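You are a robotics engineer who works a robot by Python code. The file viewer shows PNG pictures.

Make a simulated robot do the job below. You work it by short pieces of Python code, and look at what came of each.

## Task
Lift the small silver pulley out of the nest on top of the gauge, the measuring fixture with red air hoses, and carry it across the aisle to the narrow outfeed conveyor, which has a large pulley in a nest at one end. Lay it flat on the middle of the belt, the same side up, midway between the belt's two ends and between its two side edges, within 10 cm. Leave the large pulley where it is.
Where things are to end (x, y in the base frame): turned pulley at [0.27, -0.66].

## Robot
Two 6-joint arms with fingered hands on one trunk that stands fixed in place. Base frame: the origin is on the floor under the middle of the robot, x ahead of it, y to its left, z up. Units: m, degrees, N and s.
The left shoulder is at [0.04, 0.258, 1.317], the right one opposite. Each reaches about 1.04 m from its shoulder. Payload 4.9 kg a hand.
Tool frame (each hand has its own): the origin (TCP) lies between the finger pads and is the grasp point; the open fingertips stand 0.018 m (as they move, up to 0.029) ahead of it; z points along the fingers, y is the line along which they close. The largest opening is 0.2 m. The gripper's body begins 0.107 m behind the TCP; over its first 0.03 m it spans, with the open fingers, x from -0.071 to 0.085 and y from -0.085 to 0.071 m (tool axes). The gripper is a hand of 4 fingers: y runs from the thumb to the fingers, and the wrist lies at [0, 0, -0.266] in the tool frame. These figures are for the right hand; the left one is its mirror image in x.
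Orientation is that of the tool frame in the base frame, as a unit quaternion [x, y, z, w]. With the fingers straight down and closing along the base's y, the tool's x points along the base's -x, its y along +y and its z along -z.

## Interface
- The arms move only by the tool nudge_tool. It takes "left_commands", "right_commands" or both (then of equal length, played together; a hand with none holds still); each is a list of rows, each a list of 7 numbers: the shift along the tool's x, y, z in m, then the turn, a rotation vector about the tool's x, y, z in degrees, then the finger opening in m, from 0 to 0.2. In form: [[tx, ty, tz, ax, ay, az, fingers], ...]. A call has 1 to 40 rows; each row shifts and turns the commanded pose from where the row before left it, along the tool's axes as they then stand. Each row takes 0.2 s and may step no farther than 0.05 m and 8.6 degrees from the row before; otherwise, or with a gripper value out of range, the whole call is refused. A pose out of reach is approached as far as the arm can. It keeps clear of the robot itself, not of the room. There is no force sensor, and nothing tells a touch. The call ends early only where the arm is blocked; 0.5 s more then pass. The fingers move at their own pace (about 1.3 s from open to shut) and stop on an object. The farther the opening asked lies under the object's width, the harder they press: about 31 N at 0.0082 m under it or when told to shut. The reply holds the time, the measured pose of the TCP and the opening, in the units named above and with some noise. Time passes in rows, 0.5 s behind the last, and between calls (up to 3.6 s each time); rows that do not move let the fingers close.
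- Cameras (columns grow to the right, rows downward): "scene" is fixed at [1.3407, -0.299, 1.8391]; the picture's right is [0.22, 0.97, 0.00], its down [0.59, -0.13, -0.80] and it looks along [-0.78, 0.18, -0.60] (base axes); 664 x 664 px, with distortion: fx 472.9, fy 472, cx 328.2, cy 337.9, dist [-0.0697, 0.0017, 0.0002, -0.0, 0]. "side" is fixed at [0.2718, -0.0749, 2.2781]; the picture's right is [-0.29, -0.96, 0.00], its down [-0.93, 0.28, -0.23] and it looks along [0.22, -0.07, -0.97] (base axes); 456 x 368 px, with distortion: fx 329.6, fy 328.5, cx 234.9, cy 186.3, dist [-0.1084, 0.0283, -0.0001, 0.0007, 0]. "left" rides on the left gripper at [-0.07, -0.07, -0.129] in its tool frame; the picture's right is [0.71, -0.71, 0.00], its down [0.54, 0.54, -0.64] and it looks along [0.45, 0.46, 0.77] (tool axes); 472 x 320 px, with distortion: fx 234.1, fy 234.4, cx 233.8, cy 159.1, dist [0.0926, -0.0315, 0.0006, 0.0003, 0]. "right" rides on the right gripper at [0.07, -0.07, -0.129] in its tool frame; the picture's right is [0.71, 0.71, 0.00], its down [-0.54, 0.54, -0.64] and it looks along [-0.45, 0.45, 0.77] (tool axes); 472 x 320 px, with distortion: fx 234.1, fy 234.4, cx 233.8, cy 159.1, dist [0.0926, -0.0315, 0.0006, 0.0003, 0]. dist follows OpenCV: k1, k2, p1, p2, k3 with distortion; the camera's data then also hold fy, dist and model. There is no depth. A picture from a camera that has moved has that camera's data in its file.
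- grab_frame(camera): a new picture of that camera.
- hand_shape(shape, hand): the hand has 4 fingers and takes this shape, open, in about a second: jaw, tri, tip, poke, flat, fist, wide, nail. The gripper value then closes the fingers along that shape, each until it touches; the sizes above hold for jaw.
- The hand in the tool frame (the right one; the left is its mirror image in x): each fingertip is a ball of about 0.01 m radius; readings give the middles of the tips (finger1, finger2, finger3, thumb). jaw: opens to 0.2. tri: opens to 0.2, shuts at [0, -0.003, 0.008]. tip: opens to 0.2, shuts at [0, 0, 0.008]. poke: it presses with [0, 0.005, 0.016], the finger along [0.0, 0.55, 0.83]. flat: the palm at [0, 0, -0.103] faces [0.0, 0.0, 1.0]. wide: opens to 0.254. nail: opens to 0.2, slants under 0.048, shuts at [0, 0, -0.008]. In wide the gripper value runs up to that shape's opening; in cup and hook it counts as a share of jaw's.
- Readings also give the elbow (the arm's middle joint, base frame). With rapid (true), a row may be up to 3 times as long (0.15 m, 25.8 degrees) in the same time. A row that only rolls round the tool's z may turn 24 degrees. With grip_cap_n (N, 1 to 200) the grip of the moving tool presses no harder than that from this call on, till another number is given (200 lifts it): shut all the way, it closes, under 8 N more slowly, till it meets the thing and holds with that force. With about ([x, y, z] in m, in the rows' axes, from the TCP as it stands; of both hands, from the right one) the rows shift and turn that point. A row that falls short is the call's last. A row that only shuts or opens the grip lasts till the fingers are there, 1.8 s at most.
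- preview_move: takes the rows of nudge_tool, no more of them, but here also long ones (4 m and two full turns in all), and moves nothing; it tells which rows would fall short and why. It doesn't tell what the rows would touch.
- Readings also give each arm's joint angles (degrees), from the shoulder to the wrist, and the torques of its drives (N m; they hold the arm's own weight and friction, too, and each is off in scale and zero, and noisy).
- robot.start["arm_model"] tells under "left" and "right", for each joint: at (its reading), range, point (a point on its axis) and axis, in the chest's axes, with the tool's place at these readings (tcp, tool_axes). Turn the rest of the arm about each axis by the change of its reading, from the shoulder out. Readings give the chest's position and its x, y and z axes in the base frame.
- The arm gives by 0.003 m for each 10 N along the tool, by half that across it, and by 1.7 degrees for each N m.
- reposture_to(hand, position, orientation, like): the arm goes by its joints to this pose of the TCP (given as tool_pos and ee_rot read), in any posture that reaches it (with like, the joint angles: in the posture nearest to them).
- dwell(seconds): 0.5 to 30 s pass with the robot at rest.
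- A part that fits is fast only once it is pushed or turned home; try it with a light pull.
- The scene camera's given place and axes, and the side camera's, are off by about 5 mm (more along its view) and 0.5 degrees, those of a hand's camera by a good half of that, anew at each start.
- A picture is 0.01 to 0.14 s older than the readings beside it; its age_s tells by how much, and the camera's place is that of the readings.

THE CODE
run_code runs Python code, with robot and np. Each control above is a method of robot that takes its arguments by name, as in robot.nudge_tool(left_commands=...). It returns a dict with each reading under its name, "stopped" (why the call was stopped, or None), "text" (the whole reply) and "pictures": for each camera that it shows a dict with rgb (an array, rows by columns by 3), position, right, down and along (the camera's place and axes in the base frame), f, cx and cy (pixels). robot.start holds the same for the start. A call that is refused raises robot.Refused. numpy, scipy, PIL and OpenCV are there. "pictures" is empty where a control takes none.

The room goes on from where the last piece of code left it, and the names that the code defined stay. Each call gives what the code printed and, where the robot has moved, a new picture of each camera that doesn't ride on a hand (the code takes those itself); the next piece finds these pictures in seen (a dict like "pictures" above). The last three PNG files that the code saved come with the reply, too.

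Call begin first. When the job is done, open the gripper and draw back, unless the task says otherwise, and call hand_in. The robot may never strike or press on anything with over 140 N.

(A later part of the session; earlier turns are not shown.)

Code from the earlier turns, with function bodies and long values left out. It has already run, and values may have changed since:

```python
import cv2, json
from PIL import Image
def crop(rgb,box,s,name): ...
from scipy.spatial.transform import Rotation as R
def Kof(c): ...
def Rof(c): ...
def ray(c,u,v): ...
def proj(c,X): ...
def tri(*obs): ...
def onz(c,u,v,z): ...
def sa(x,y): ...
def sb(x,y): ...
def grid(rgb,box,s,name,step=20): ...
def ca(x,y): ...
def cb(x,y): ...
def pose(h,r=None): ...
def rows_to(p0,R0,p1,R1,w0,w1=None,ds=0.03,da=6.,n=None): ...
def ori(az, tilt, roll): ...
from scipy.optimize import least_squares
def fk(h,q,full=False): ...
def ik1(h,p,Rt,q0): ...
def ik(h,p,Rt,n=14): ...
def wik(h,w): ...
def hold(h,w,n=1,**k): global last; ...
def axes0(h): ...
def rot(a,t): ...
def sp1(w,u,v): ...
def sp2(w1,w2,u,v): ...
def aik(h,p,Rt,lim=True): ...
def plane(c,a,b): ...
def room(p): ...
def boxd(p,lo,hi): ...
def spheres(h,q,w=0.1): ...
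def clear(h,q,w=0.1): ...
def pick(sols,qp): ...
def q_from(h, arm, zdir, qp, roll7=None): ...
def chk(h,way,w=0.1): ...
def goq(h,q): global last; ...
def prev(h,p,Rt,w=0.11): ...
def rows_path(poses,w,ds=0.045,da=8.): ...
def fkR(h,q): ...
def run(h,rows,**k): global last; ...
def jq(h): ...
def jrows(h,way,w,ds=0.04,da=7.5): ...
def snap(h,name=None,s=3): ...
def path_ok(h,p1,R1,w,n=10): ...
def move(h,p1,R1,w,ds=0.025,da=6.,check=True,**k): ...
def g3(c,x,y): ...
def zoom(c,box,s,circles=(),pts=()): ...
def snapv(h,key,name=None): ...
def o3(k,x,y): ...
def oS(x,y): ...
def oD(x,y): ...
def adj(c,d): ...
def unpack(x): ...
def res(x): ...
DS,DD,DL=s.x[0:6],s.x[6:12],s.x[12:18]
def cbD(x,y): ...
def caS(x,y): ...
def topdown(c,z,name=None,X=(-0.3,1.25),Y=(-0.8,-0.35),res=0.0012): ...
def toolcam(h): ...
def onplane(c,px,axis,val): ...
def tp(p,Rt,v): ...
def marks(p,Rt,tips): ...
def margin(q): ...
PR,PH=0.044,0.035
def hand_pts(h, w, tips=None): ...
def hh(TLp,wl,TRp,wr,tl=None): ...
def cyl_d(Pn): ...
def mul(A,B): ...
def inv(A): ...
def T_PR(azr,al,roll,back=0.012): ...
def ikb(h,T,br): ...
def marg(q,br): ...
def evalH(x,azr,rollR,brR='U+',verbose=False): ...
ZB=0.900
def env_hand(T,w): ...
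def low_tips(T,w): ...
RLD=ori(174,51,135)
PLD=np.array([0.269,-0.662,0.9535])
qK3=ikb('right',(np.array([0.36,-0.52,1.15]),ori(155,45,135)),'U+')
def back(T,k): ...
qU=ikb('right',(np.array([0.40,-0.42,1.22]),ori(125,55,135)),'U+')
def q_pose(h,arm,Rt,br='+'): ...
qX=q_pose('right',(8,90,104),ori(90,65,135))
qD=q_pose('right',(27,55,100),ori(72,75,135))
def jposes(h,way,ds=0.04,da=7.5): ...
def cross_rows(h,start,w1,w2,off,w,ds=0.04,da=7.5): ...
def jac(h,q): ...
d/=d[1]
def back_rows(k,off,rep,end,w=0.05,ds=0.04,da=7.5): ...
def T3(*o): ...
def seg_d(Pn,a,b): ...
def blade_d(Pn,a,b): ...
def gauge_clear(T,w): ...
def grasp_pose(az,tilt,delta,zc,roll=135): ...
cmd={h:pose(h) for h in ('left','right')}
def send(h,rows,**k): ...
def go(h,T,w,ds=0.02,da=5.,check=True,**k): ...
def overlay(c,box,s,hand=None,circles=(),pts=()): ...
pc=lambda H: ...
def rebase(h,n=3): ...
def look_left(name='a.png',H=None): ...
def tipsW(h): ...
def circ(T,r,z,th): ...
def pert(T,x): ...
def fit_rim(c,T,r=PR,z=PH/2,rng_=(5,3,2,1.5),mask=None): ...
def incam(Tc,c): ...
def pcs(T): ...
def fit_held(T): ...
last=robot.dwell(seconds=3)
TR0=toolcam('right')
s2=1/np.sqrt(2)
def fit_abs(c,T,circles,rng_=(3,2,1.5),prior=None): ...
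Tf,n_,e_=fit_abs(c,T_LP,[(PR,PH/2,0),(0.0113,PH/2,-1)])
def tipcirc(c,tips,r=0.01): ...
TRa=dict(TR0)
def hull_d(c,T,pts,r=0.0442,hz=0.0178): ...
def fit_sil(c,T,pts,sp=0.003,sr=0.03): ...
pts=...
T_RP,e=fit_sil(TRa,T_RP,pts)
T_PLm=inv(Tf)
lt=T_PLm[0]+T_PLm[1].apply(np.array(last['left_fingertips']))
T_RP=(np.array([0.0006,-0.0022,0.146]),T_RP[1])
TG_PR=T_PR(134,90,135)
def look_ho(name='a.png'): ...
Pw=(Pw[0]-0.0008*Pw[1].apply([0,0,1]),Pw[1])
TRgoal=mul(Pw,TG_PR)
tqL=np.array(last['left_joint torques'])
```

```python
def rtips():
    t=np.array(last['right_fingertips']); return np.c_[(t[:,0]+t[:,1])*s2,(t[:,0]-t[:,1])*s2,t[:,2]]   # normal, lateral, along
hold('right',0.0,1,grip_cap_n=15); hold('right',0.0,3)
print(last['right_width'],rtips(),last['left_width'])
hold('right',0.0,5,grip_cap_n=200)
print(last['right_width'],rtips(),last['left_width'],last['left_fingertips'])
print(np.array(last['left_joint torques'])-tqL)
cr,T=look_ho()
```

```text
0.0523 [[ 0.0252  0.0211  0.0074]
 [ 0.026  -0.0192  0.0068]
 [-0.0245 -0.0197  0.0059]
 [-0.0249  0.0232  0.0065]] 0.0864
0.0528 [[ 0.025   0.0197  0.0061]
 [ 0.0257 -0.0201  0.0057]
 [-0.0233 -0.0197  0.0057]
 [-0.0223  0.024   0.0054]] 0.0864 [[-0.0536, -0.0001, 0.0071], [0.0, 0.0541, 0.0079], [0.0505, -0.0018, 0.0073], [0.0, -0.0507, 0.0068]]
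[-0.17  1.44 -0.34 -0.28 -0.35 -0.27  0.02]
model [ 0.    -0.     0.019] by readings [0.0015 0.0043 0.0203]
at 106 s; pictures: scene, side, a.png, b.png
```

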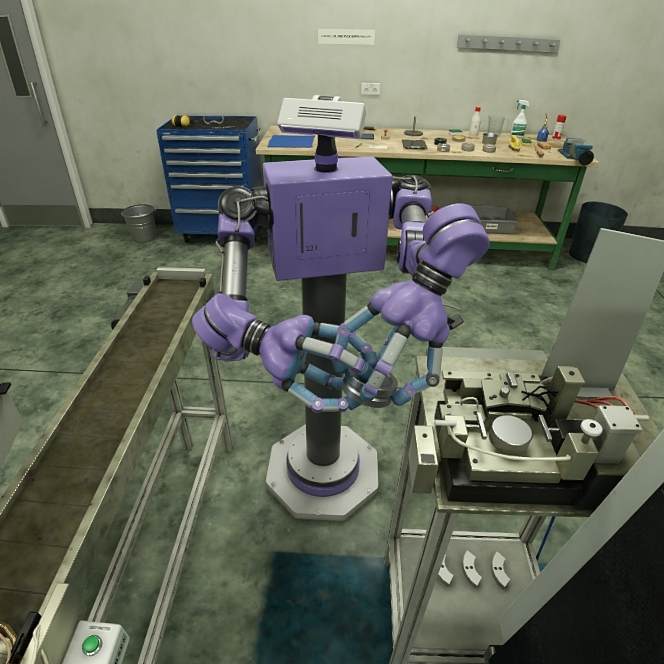

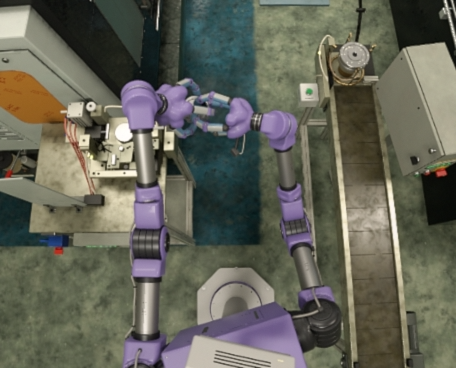

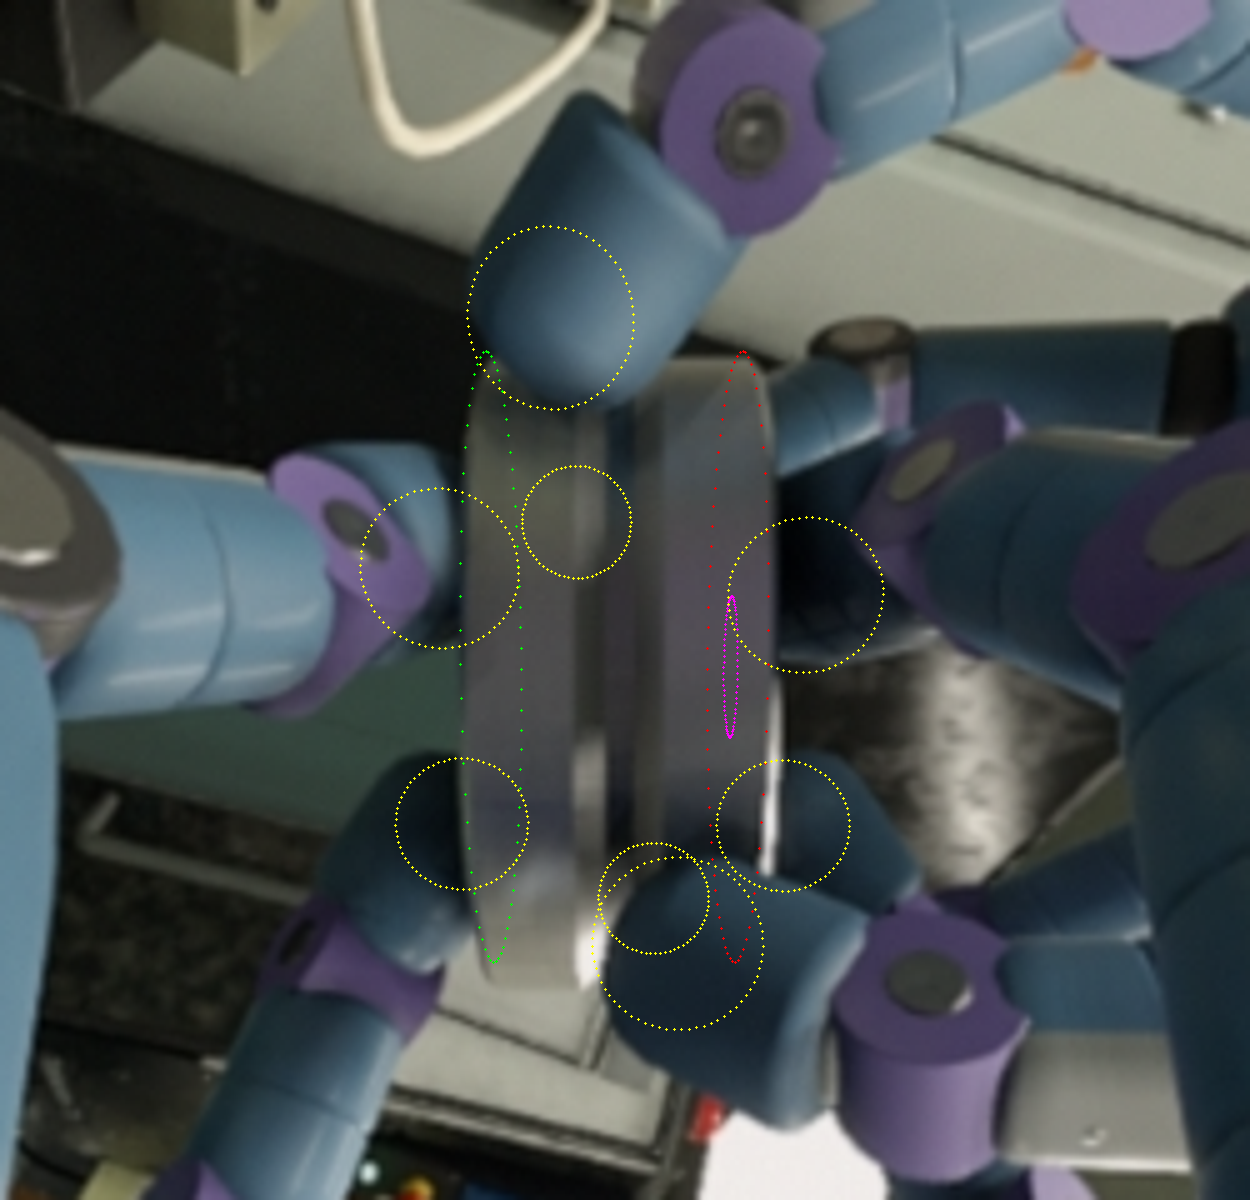

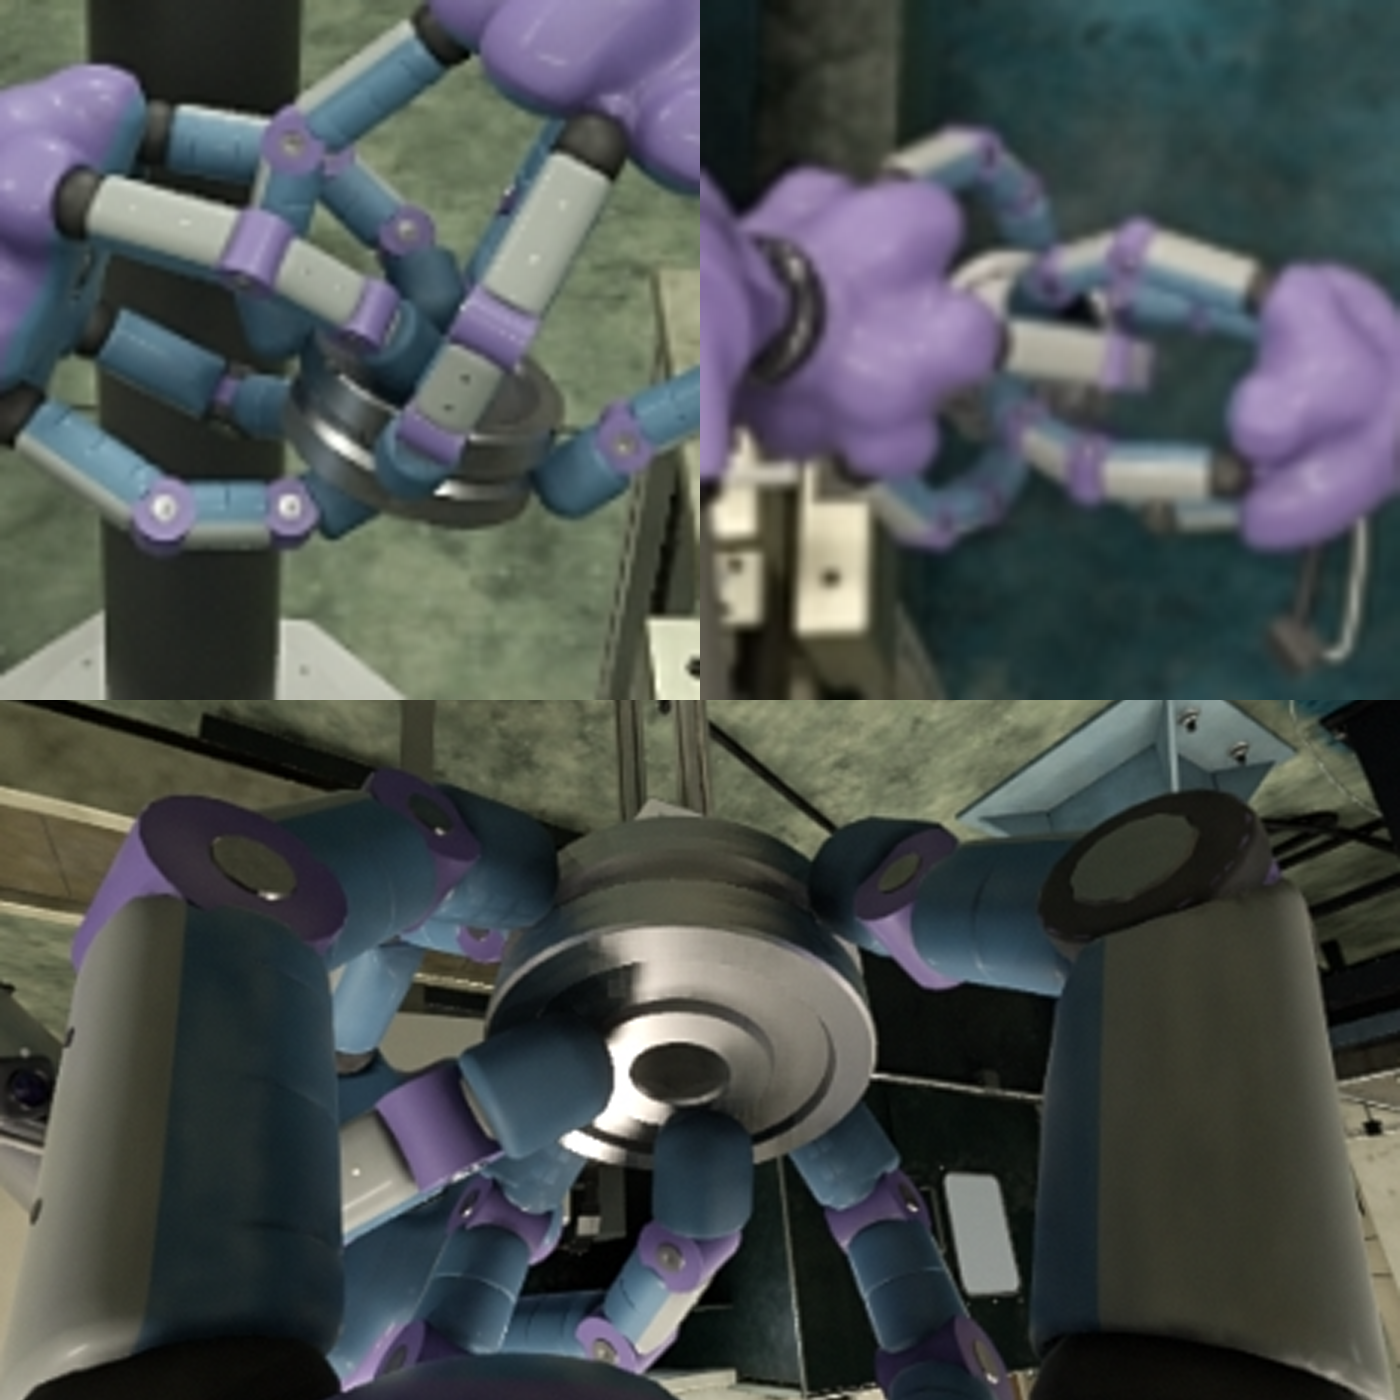

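```python
tqR=np.array(last['right_joint torques'])
hold('left',0.096); hold('left',0.096,5)
print(last['left_width'],last['right_width'],rtips())
print('L',np.array(last['left_joint torques'])-tqL,'R',np.array(last['right_joint torques'])-tqR)
cA=robot.grab_frame(camera='right')['pictures']['right']
last=robot.dwell(seconds=2)
print(last['right_width'],rtips())
cr,T=look_ho()
print('picture change',np.abs(cA['rgb'].astype(float)-cr['rgb'])[70:200,195:275].mean())
```

```text
0.0959 0.0525 [[ 0.025   0.0197  0.0061]
 [ 0.0247 -0.0211  0.006 ]
 [-0.0245 -0.0196  0.0058]
 [-0.0233  0.0232  0.007 ]]
L [-5.03 -0.02 -0.19 -2.02 -0.48 -0.67  0.  ] R [ 4.   -0.93  0.27  2.15  0.78 -0.48  0.05]
0.0529 [[ 0.025   0.0197  0.0061]
 [ 0.0247 -0.0211  0.006 ]
 [-0.0245 -0.0196  0.0058]
 [-0.0233  0.0233  0.0058]]
model [ 0.    -0.     0.019] by readings [0.0027 0.0042 0.0202]
picture change 6.030160256410256
at 111 s; pictures: scene, side, a.png, b.png
```

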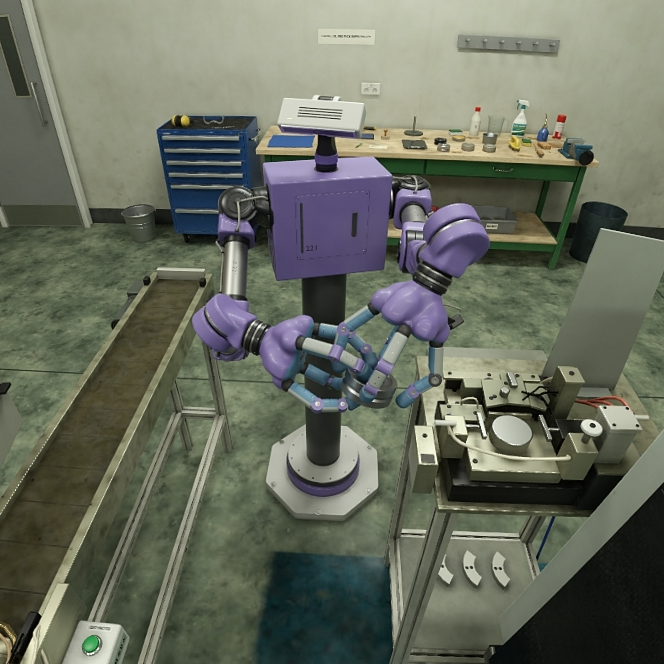

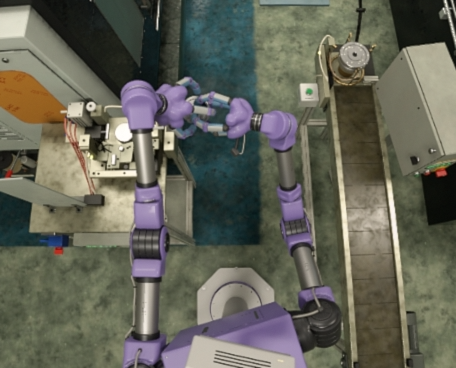

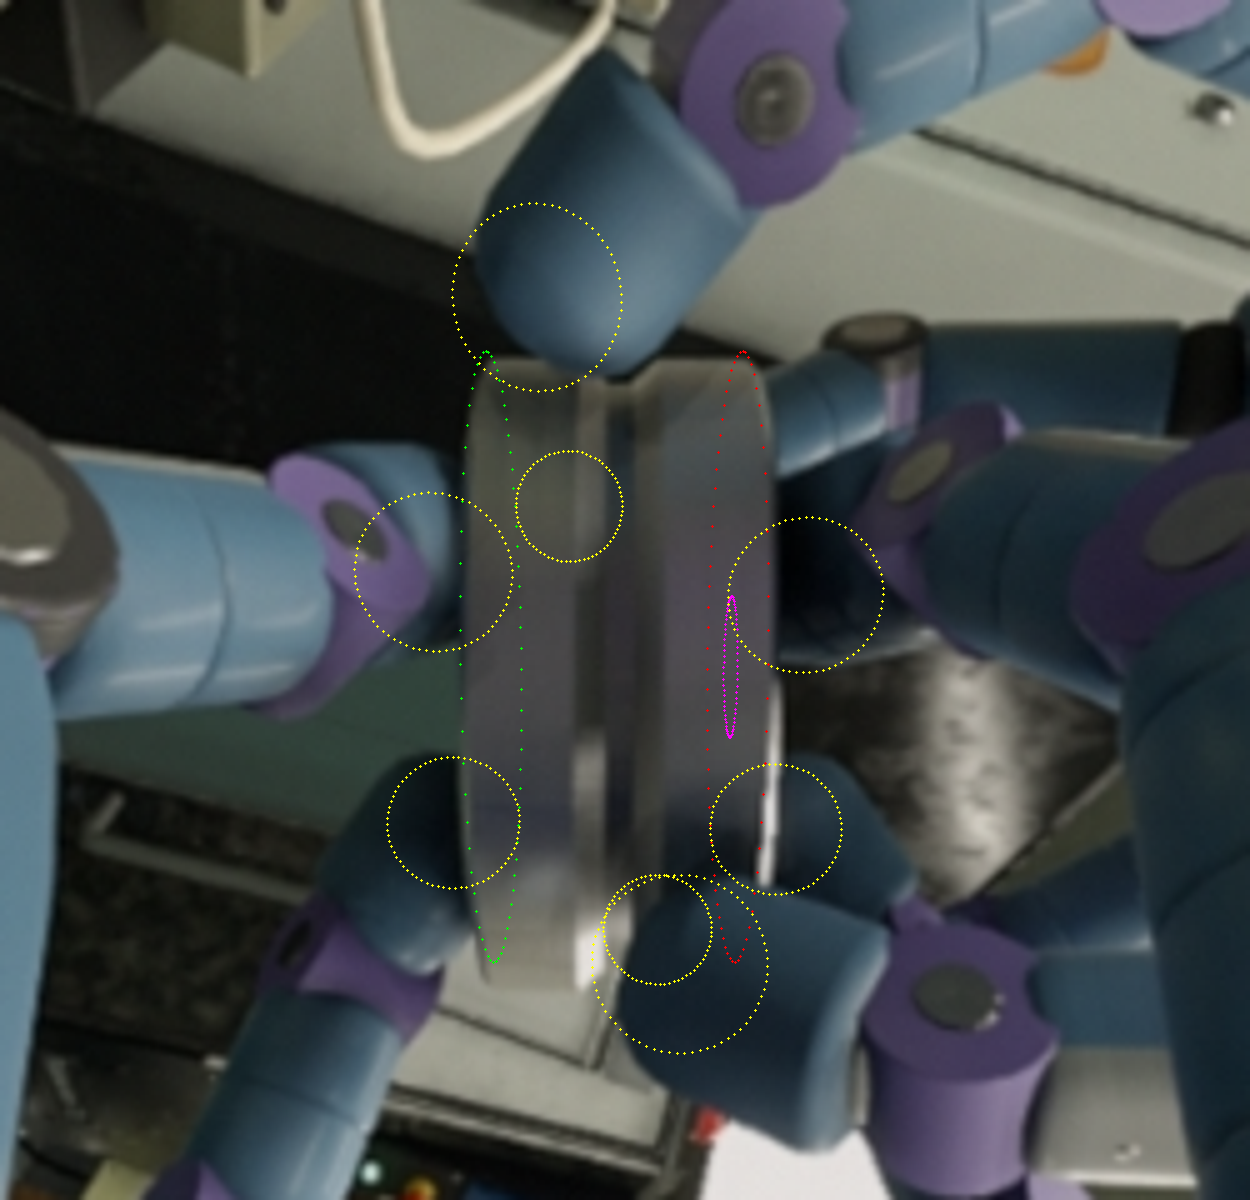

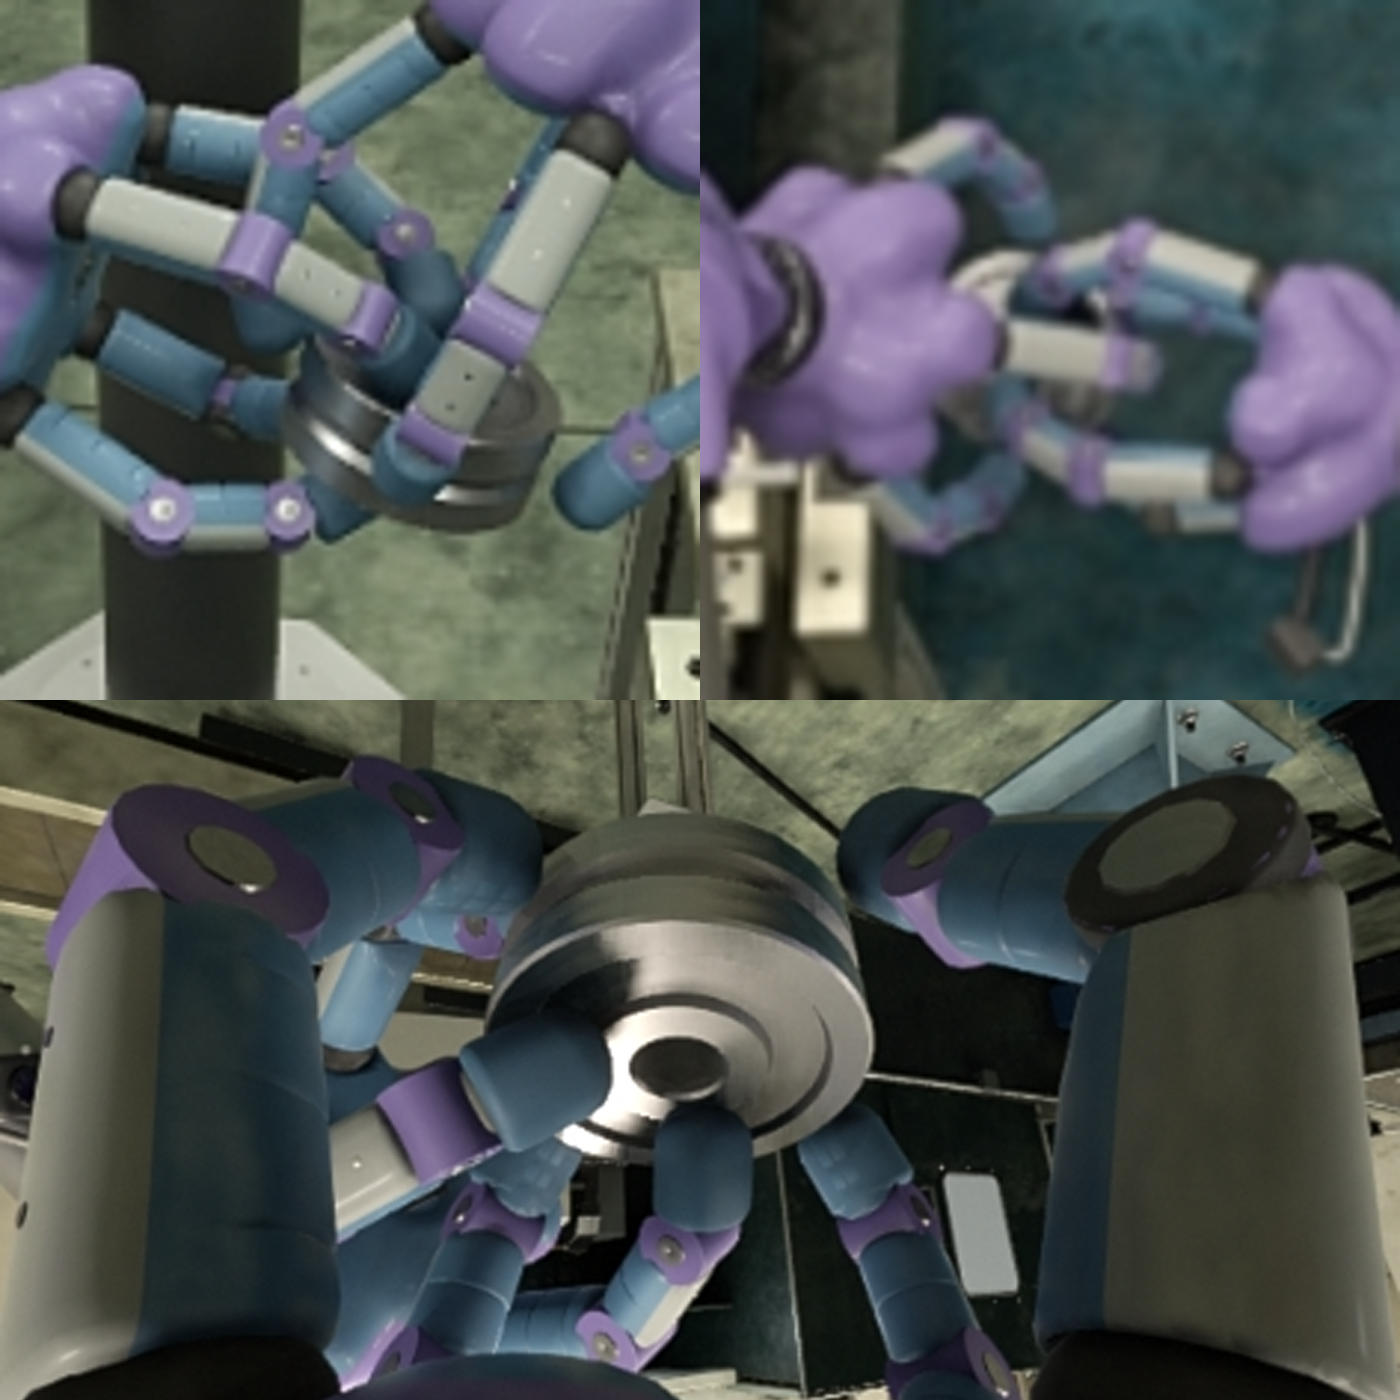

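```python
TRp=(TG_PR[0]+TG_PR[1].apply([0,0,0.001]),TG_PR[1])
for w in (0.115,0.125):
  for nm,dv in [('axis',np.array([0,0,1.])),('tool',-T_PLm[1].apply([0,0,1]))]:
    print(w,nm,min(hh((T_PLm[0]+dv*k,T_PLm[1]),w,TRp,0.045) for k in np.linspace(0,0.12,25)),
      min(round(float((cyl_d(T_PLm[0]+dv*k+T_PLm[1].apply(hand_pts('left',w)[0]))-hand_pts('left',w)[1]).min()),4) for k in np.linspace(0,0.12,25)))
hold('left',0.122); hold('left',0.122,2)
up=mul(cmd['left'],Tf)[1].apply([0,0,1]); p,Rt=cmd['left']
print(path_ok('left',p+0.11*up,Rt,0.122))
go('left',(p+0.05*up,Rt),0.122,ds=0.008)
print(last['right_width'],rtips())
cr,T=look_ho()
```

```text
0.115 axis (0.0176, 'tip0', 'f0') 0.0099
0.115 tool (0.0186, 'tip1', 'f0') 0.0099
0.125 axis (0.0191, 'f1', 'f0') 0.0149
0.125 tool (0.0191, 'f1', 'f0') 0.0149
end q [  98.  -14.    0.   32.   80. -137.  -40.] clear (np.float64(0.0625440219161507), 'gauge')
True
end q [  90.  -16.    0.   38.   76. -134.  -43.] clear (np.float64(0.05781118480352826), 'gauge')
114.7 stopped None [0.7708, -0.0701, 1.3461] 0.1209 [90.3, -16.0, 0.0, 38.0, 75.7, -133.7, -42.7]
["left joints allow a turn about the tool's z of: [130.0, -210.0]"]
   meas-cmd [ 0.0005 -0.0008 -0.0013 -0.0439  0.1207  0.0846]
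0.0536 [[ 0.025   0.0197  0.0061]
 [ 0.0246 -0.0215  0.0054]
 [-0.0245 -0.0196  0.0058]
 [-0.0233  0.0233  0.0058]]
model [ 0.    -0.     0.019] by readings [0.0369 0.0396 0.0203]
at 115 s; pictures: scene, side, a.png, b.png
```

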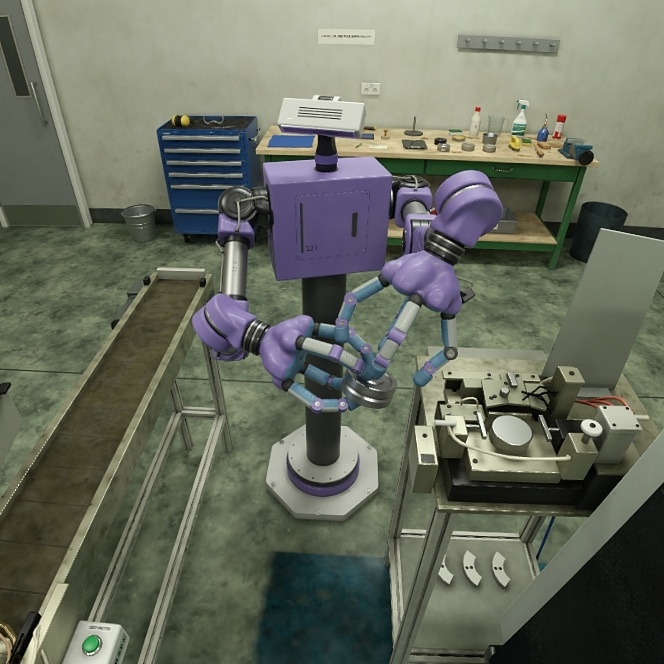

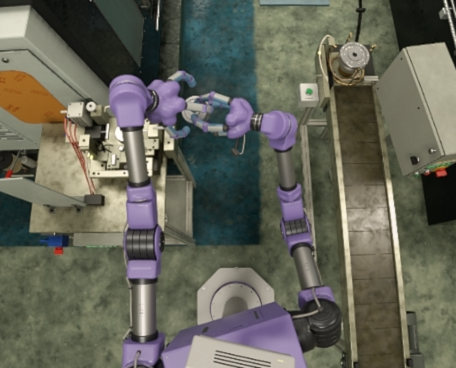

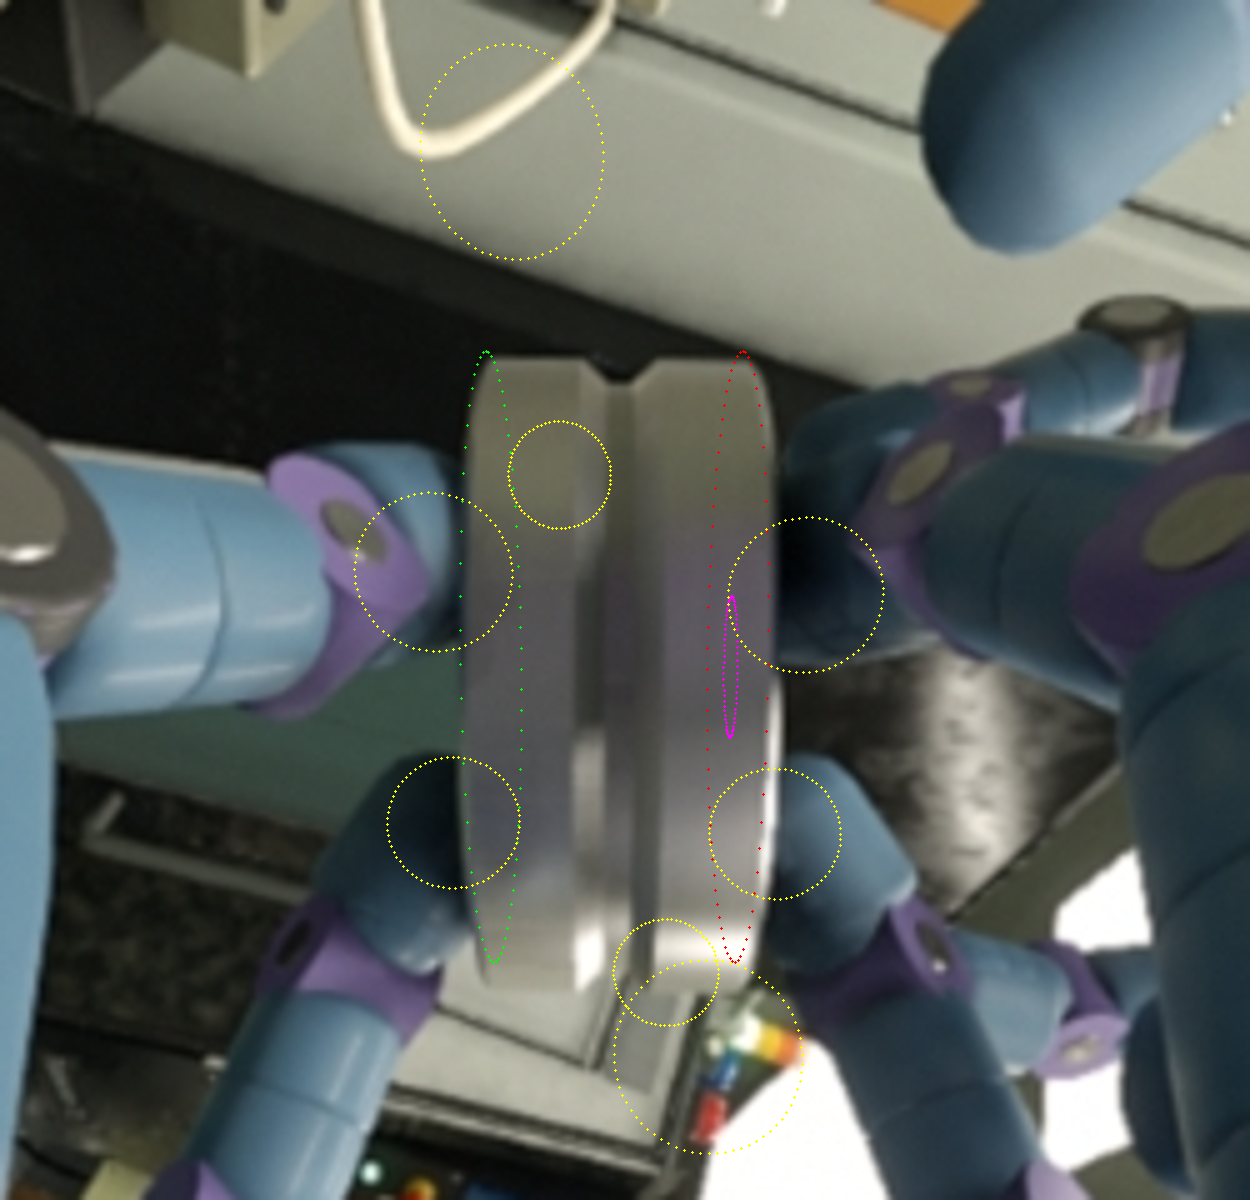

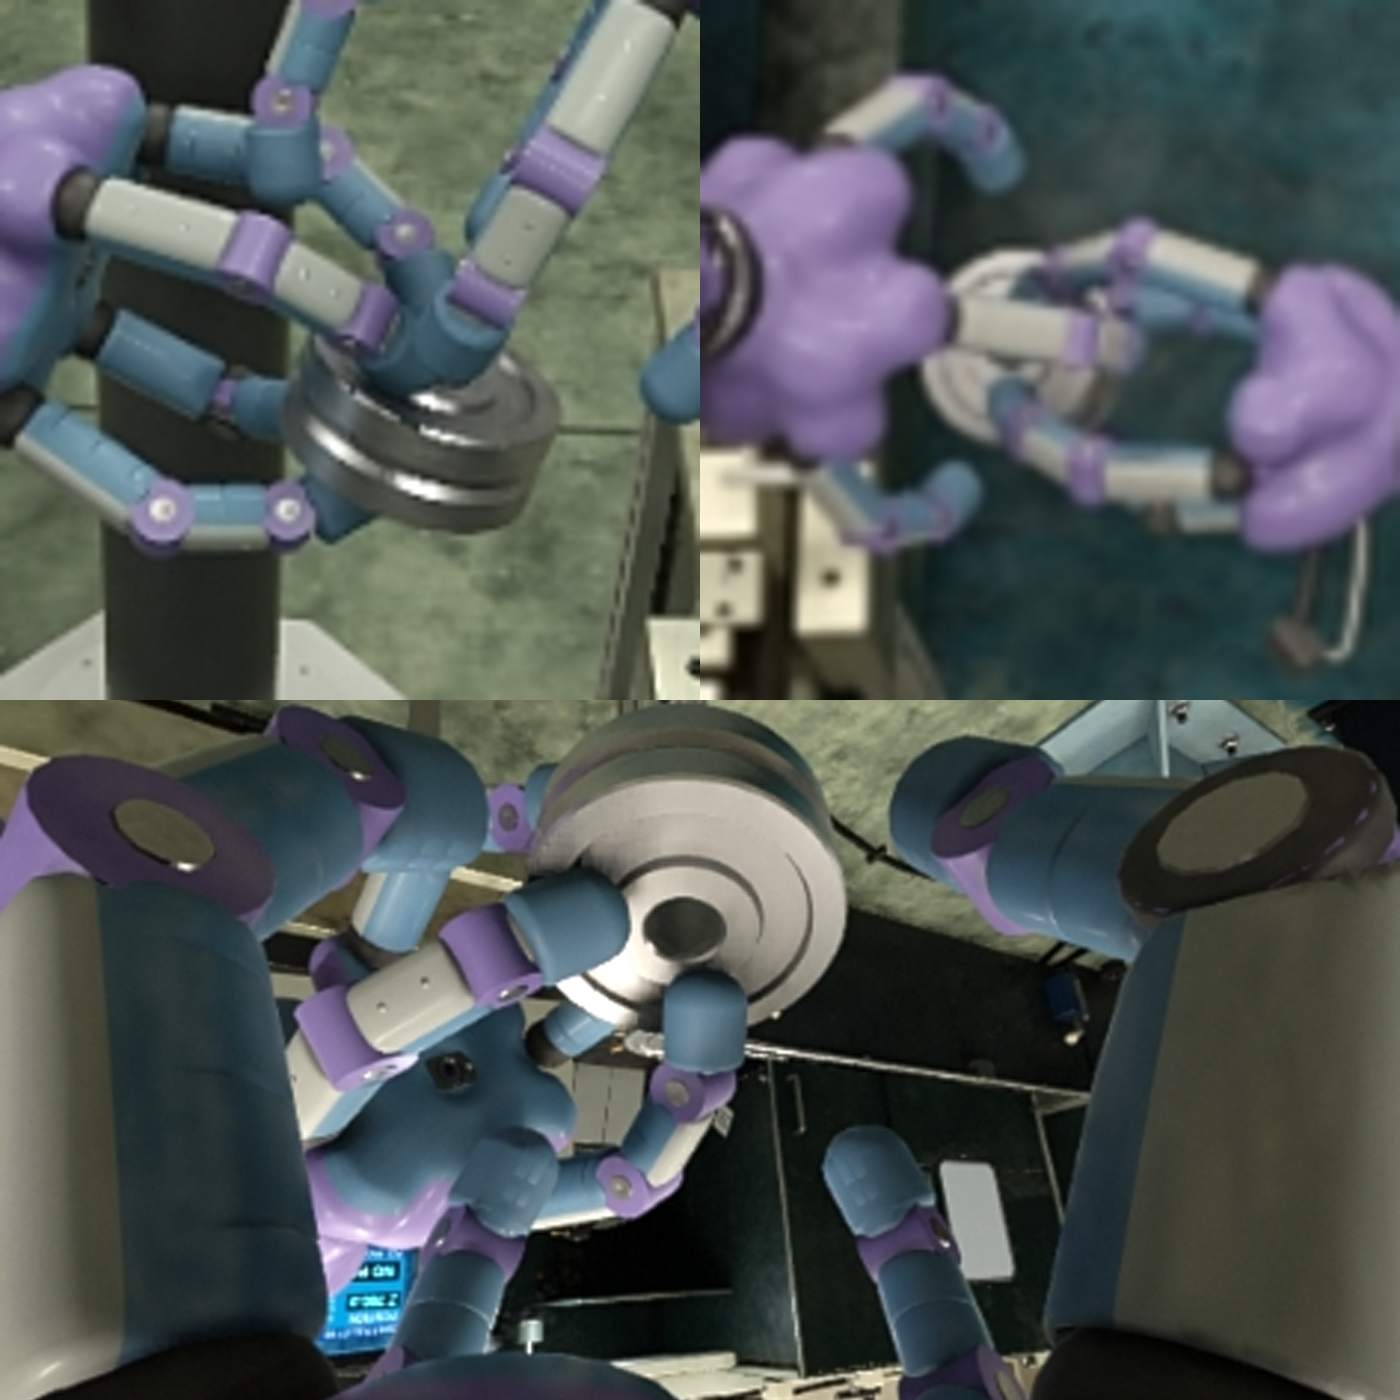

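```python
go('left',(p+0.11*up,Rt),0.122,ds=0.015)
way=[jq('left'),np.array((86,-6,0,66,62,-125,-10.))]; chk('left',way,0.122)
print([hh(p_,0.122,pose('right'),0.045)[0] for p_ in jposes('left',way)])
send('left',rows_path([cmd['left']]+jposes('left',way,0.03,6),0.122))
pts=np.array([(467,430),(463,600),(461,720),(468,880),(478,970),(520,358),(720,358),(774,430),(783,620),(784,740),(770,900),(520,990),(710,990)])/5+[109.5,-0.5]
T_RP,e=fit_sil(TRa,T,pts,sp=0.002); print(T_RP[0],T_RP[1].apply([0,0,1]),e)
refR=cr['rgb'].copy()
rebase('right',4)
go('right',back(cmd['right'],0.10),0.0,ds=0.015)
def carry_rows(k,off,ds=0.022,da=4.5,end=()):
    A=jposes('right',[jq('right'),qD,qX],ds,da); B=jposes('right',[qX,qX+k*d],ds,da) if k else []; C=jposes('right',[qX+k*d,qU],ds,da)
    A[-1]=(A[-1][0]+[0,off,0],A[-1][1])
    return rows_path([cmd['right']]+A+B+C,0.0,0.049,8.5),C[-1]
for k,off in [(0,0),(0,-0.002),(8,0),(8,-0.002),(8,-0.004),(14,-0.002),(14,-0.004)]:
    rows,Tend=carry_rows(k,off); T3_=fkR('right',qK3)
    extra=rows_to(*Tend,*T3_,0.0,n=1)+rows_to(*T3_,PLD+[0,0,0.08],RLD,0.0,n=1)
    print(k,off,len(rows),robot.preview_move(right_commands=rows+extra)['text'].split('\n')[0][:150])
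print(last['right_width'],rtips())
```

```text
end q [  98.  -14.    0.   32.   80. -137.  -40.] clear (np.float64(0.10049975239251532), 'gauge')
116.2 stopped None [0.7625, -0.0513, 1.4036] 0.1209 [98.1, -14.1, 0.0, 31.8, 80.4, -136.2, -40.7]
["left joints allow a turn about the tool's z of: [130.0, -210.0]"]
   meas-cmd [ 0.0014 -0.0009 -0.     -0.0149  0.2269  0.0591]
[  86.   -6.    0.   66.   62. -125.  -10.] [0.8144 0.0965 1.5018] wrist [0.6271 0.1991 1.6598] (np.float64(0.12466702247017174), 'machine')
[0.0714, 0.0872, 0.105, 0.1243, 0.1447, 0.1659, 0.1879]
118.5 stopped None [0.817, 0.0963, 1.5017] 0.1209 [86.3, -6.0, 0.0, 65.4, 61.9, -124.6, -10.1]
["left joints allow a turn about the tool's z of: [160.0, -180.0]"]
   meas-cmd [ 0.0026 -0.0002 -0.0001 -0.2156  0.2298 -0.0004]
[ 0.0004 -0.0004  0.0139] [0.696  0.7179 0.0166] [ 0.1 -0.5 -0.   0.   0.3  0.1  0.4 -0.1 -0.4  0.2  0.1  0.2  0.3]
end q [  42.   25.    0.   98. -125.   90.  148.] clear (np.float64(0.12325372375588874), 'gauge')
120.4 stopped None [0.7121, -0.1885, 1.3146] 0.0536 [41.8, 25.3, 0.0, 98.2, -125.2, 90.5, 147.6]
["right joints allow a turn about the tool's z of: [20.0, -320.0]"]
   meas-cmd [-0.0008  0.0002 -0.     -0.2161  0.0699  0.0115]
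0 0 28 every row is in reach
0 -0.002 28 every row is in reach
8 0 30 every row is in reach
8 -0.002 30 every row is in reach
8 -0.004 30 every row is in reach
14 -0.002 32 every row is in reach
14 -0.004 32 every row is in reach
0.0536 [[ 0.025   0.0197  0.0061]
 [ 0.0246 -0.0215  0.0054]
 [-0.0245 -0.0196  0.0058]
 [-0.0233  0.0233  0.0058]]
at 120 s; pictures: scene, side
```

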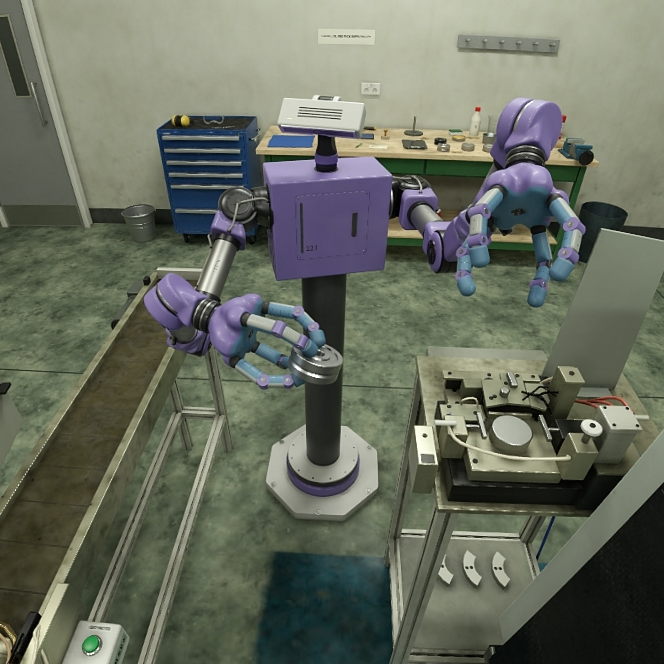

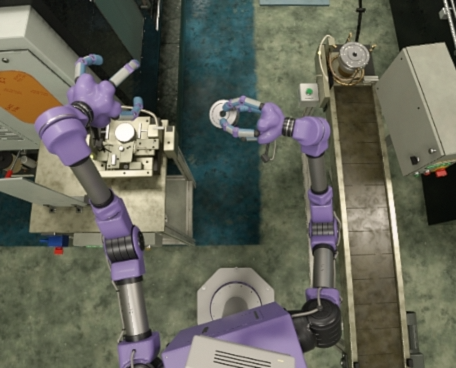

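```python
rows,Tend=carry_rows(8,-0.002)
send('right',rows)
print(last['right_width'],rtips())
def look_r(name='a.png',extra=(),box=(60,0,400,260)):
    cr=incam(TRa,robot.grab_frame(camera='right')['pictures']['right'])
    Image.fromarray(zoom(cr,box,4,pcs(T_RP)+tipcirc(cr,last['right_fingertips'])+list(extra))).save(name); return cr
cr=look_r()
```

```text
126.9 stopped None [0.4002, -0.4207, 1.2188] 0.0532 [-21.8, 124.2, 0.0, 89.2, -59.8, 130.6, 48.7]
["right joints allow a turn about the tool's z of: [120.0, -220.0]"]
   meas-cmd [ 0.0002 -0.0006 -0.0012  0.0254 -0.0075  0.0333]
0.0532 [[ 0.025   0.0197  0.0061]
 [ 0.0246 -0.0215  0.0054]
 [-0.0245 -0.0196  0.0058]
 [-0.0233  0.0233  0.0058]]
at 127 s; pictures: scene, side, a.png
```

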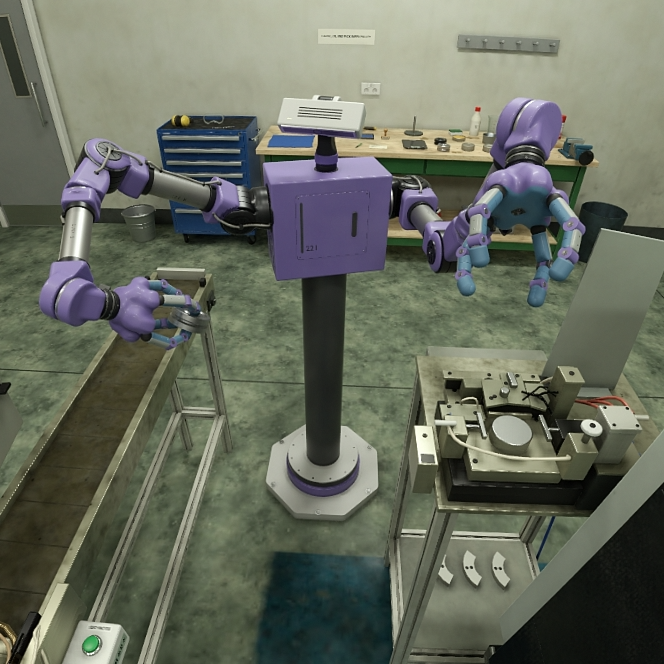

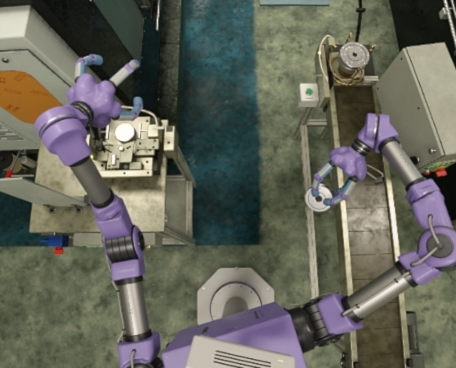

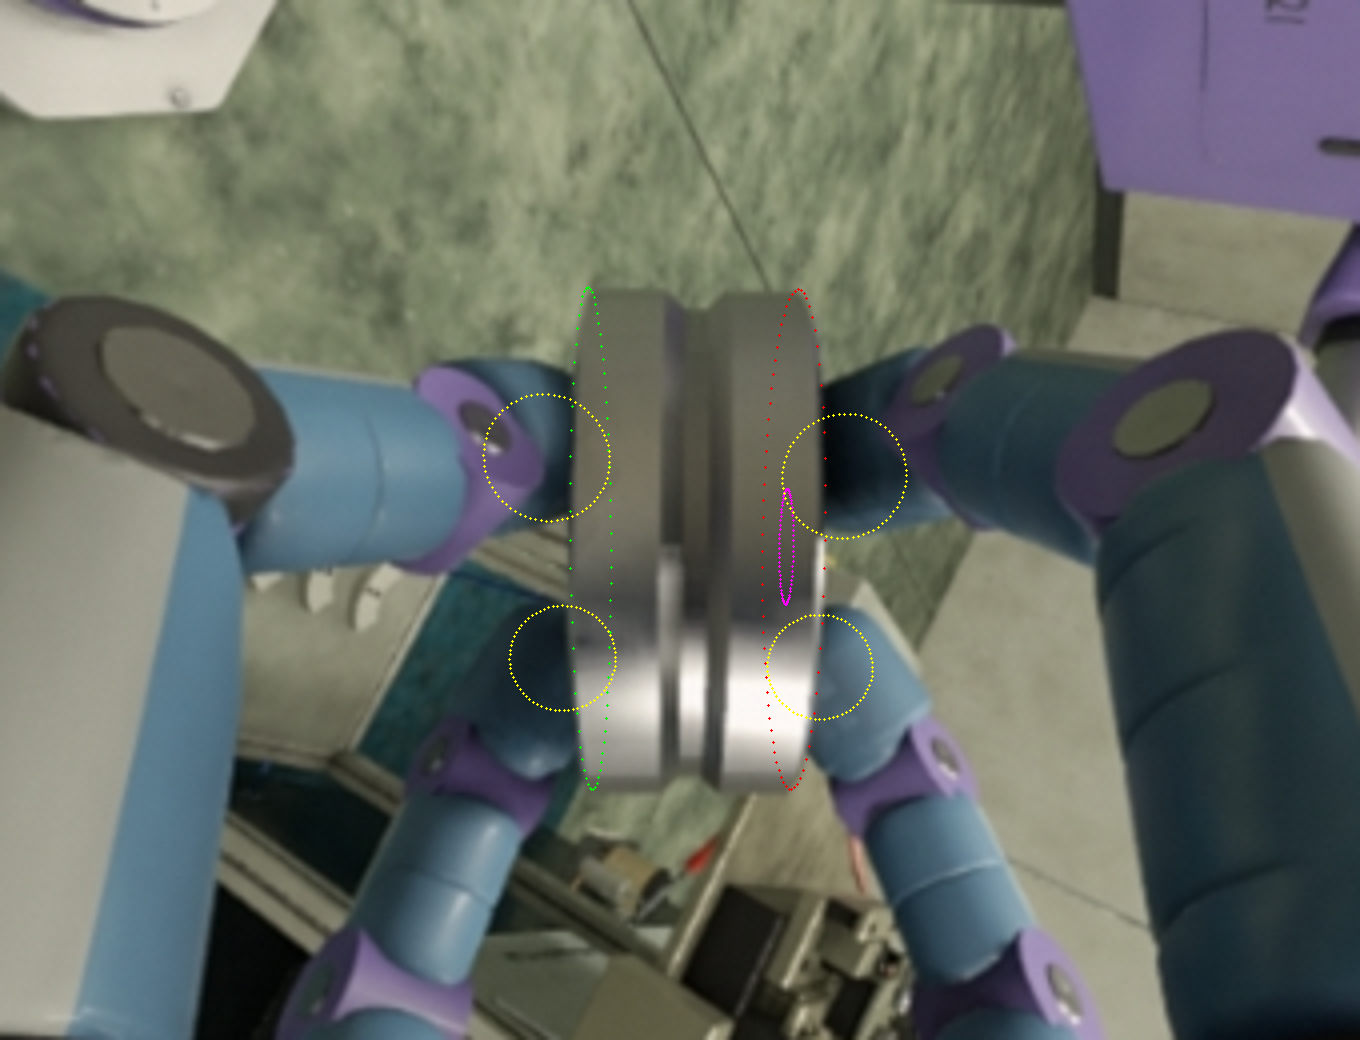

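```python
rebase('right',2)
AZ,TAU=175,53; RLD=ori(AZ,TAU,135); fw=np.array([np.cos(np.radians(AZ)),np.sin(np.radians(AZ)),0]); eps=np.radians(90-TAU)
goal=np.array([0.269,-0.664,ZB])
Edge=goal+0.042*fw
P_touch=Edge-fw*(0.0615*np.cos(eps)-0.018*np.sin(eps))+[0,0,0.0615*np.sin(eps)+0.018*np.cos(eps)]
def tcp_for(w,zt,ut): return Edge-fw*ut+[0,0,zt]-low_tips((np.zeros(3),RLD),w).mean(0)
print(P_touch,env_hand((P_touch,RLD),0.048))
for st in [(0.058,0.0255,0.0495),(0.073,0.013,0.055),(0.10,0.013,0.055),(0.135,0.013,0.055)]:
    p_=tcp_for(*st); print(st,p_,np.round(ikb('right',(p_,RLD),'U+')),env_hand((p_,RLD),st[0]))
qA=ikb('right',(P_touch+[0,0,0.07],RLD),'U+'); way=[jq('right'),qK3,qA]; chk('right',way,0.05)
ps=jposes('right',way,0.02,4); ps[-1]=(P_touch+[0,0,0.07],RLD)
send('right',rows_path([cmd['right']]+ps,0.0))
go('right',(P_touch+[0,0,0.02],RLD),0.0,ds=0.01)
print(last['right_width'],rtips(),last['right_joint torques'])
def look_ld():
    Ti=inv(cmd['right']); Tfin=mul(Ti,(goal+[0,0,PH/2],R.identity()))
    cr=look_r('a.png',[(Tfin[0]+Tfin[1].apply([0,0,-PH/2]),Tfin[1].apply([0,0,1]),PR,(0,200,255))])
    s=adj(robot.grab_frame(camera='scene')['pictures']['scene'],DS); d_=adj(robot.grab_frame(camera='side')['pictures']['side'],DD)
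    u=proj(s,goal)[0].astype(int); v=proj(d_,goal)[0].astype(int)
    Image.fromarray(np.hstack([zoom(s,(u[0]-55,u[1]-60,u[0]+45,u[1]+40),7),zoom(d_,(v[0]-40,v[1]-60,v[0]+60,v[1]+40),7)])).save('b.png')
    return cr
cr=look_ld()
```

```text
[ 0.2653 -0.6637  0.9514] {'belt': (0.0169, 'tip2'), 'railN': (0.0207, 'f2'), 'railF': (0.0426, 'f3'), 'cab': (0.0262, 'cam')}
(0.058, 0.0255, 0.0495) [ 0.2663 -0.6638  0.9523] [-56. 120.   0.  77. -94. 115.  -1.] {'belt': (0.015, 'tip2'), 'railN': (0.0186, 'f2'), 'railF': (0.0413, 'f3'), 'cab': (0.0258, 'cam')}
(0.073, 0.013, 0.055) [ 0.2686 -0.664   0.9441] [-59. 122.   0.  76. -91. 113.  -1.] {'belt': (0.0025, 'tip2'), 'railN': (0.0102, 'f2'), 'railF': (0.037, 'f3'), 'cab': (0.0249, 'cam')}
(0.1, 0.013, 0.055) [ 0.2629 -0.6635  0.9517] [-56. 120.   0.  78. -95. 115.  -0.] {'belt': (0.0025, 'tip2'), 'railN': (0.0103, 'f2'), 'railF': (0.0318, 'f3'), 'cab': (0.0274, 'cam')}
(0.135, 0.013, 0.055) [ 0.2555 -0.6628  0.9616] [ -51.  117.    0.   80. -100.  119.   -1.] {'belt': (0.0025, 'tip2'), 'railN': (0.0093, 'f2'), 'railF': (0.0233, 'f3'), 'cab': (0.0314, 'cam')}
[-26. 125.   0.  89. -88. 135.  17.] [ 0.36   -0.5201  1.15  ] wrist [ 0.5303 -0.5995  1.3379] (np.float64(0.14266321605487278), 'cab')
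[ -40.  112.    0.   82. -116.  135.   -9.] [ 0.2653 -0.6638  1.0213] wrist [ 0.4767 -0.6822  1.1813] (np.float64(0.02345862845221522), 'cab')
131.3 stopped None [0.2662, -0.6649, 1.02] 0.0532 [-40.3, 112.8, 0.0, 81.8, -115.0, 134.9, -9.3]
["right joints allow a turn about the tool's z of: [180.0, -160.0]"]
   meas-cmd [ 0.0009 -0.0012 -0.0014  0.3111  0.0722  0.0009]
end q [ -51.  118.    0.   79. -100.  120.   -2.] clear (np.float64(0.02173602522104913), 'cab')
132.8 stopped None [0.2656, -0.6628, 0.9709] 0.0532 [-51.5, 118.0, 0.0, 78.9, -99.5, 120.3, -2.6]
["right joints allow a turn about the tool's z of: [170.0, -170.0]"]
   meas-cmd [ 0.0003  0.0009 -0.0005  0.3111  0.0722  0.0009]
0.0532 [[ 0.025   0.0197  0.0061]
 [ 0.0246 -0.0215  0.0054]
 [-0.0245 -0.0196  0.0058]
 [-0.0222  0.0223  0.0065]] [18.39, 16.15, 0.74, -5.77, -0.48, 1.46, 0.16]
at 133 s; pictures: scene, side, a.png, b.png
```

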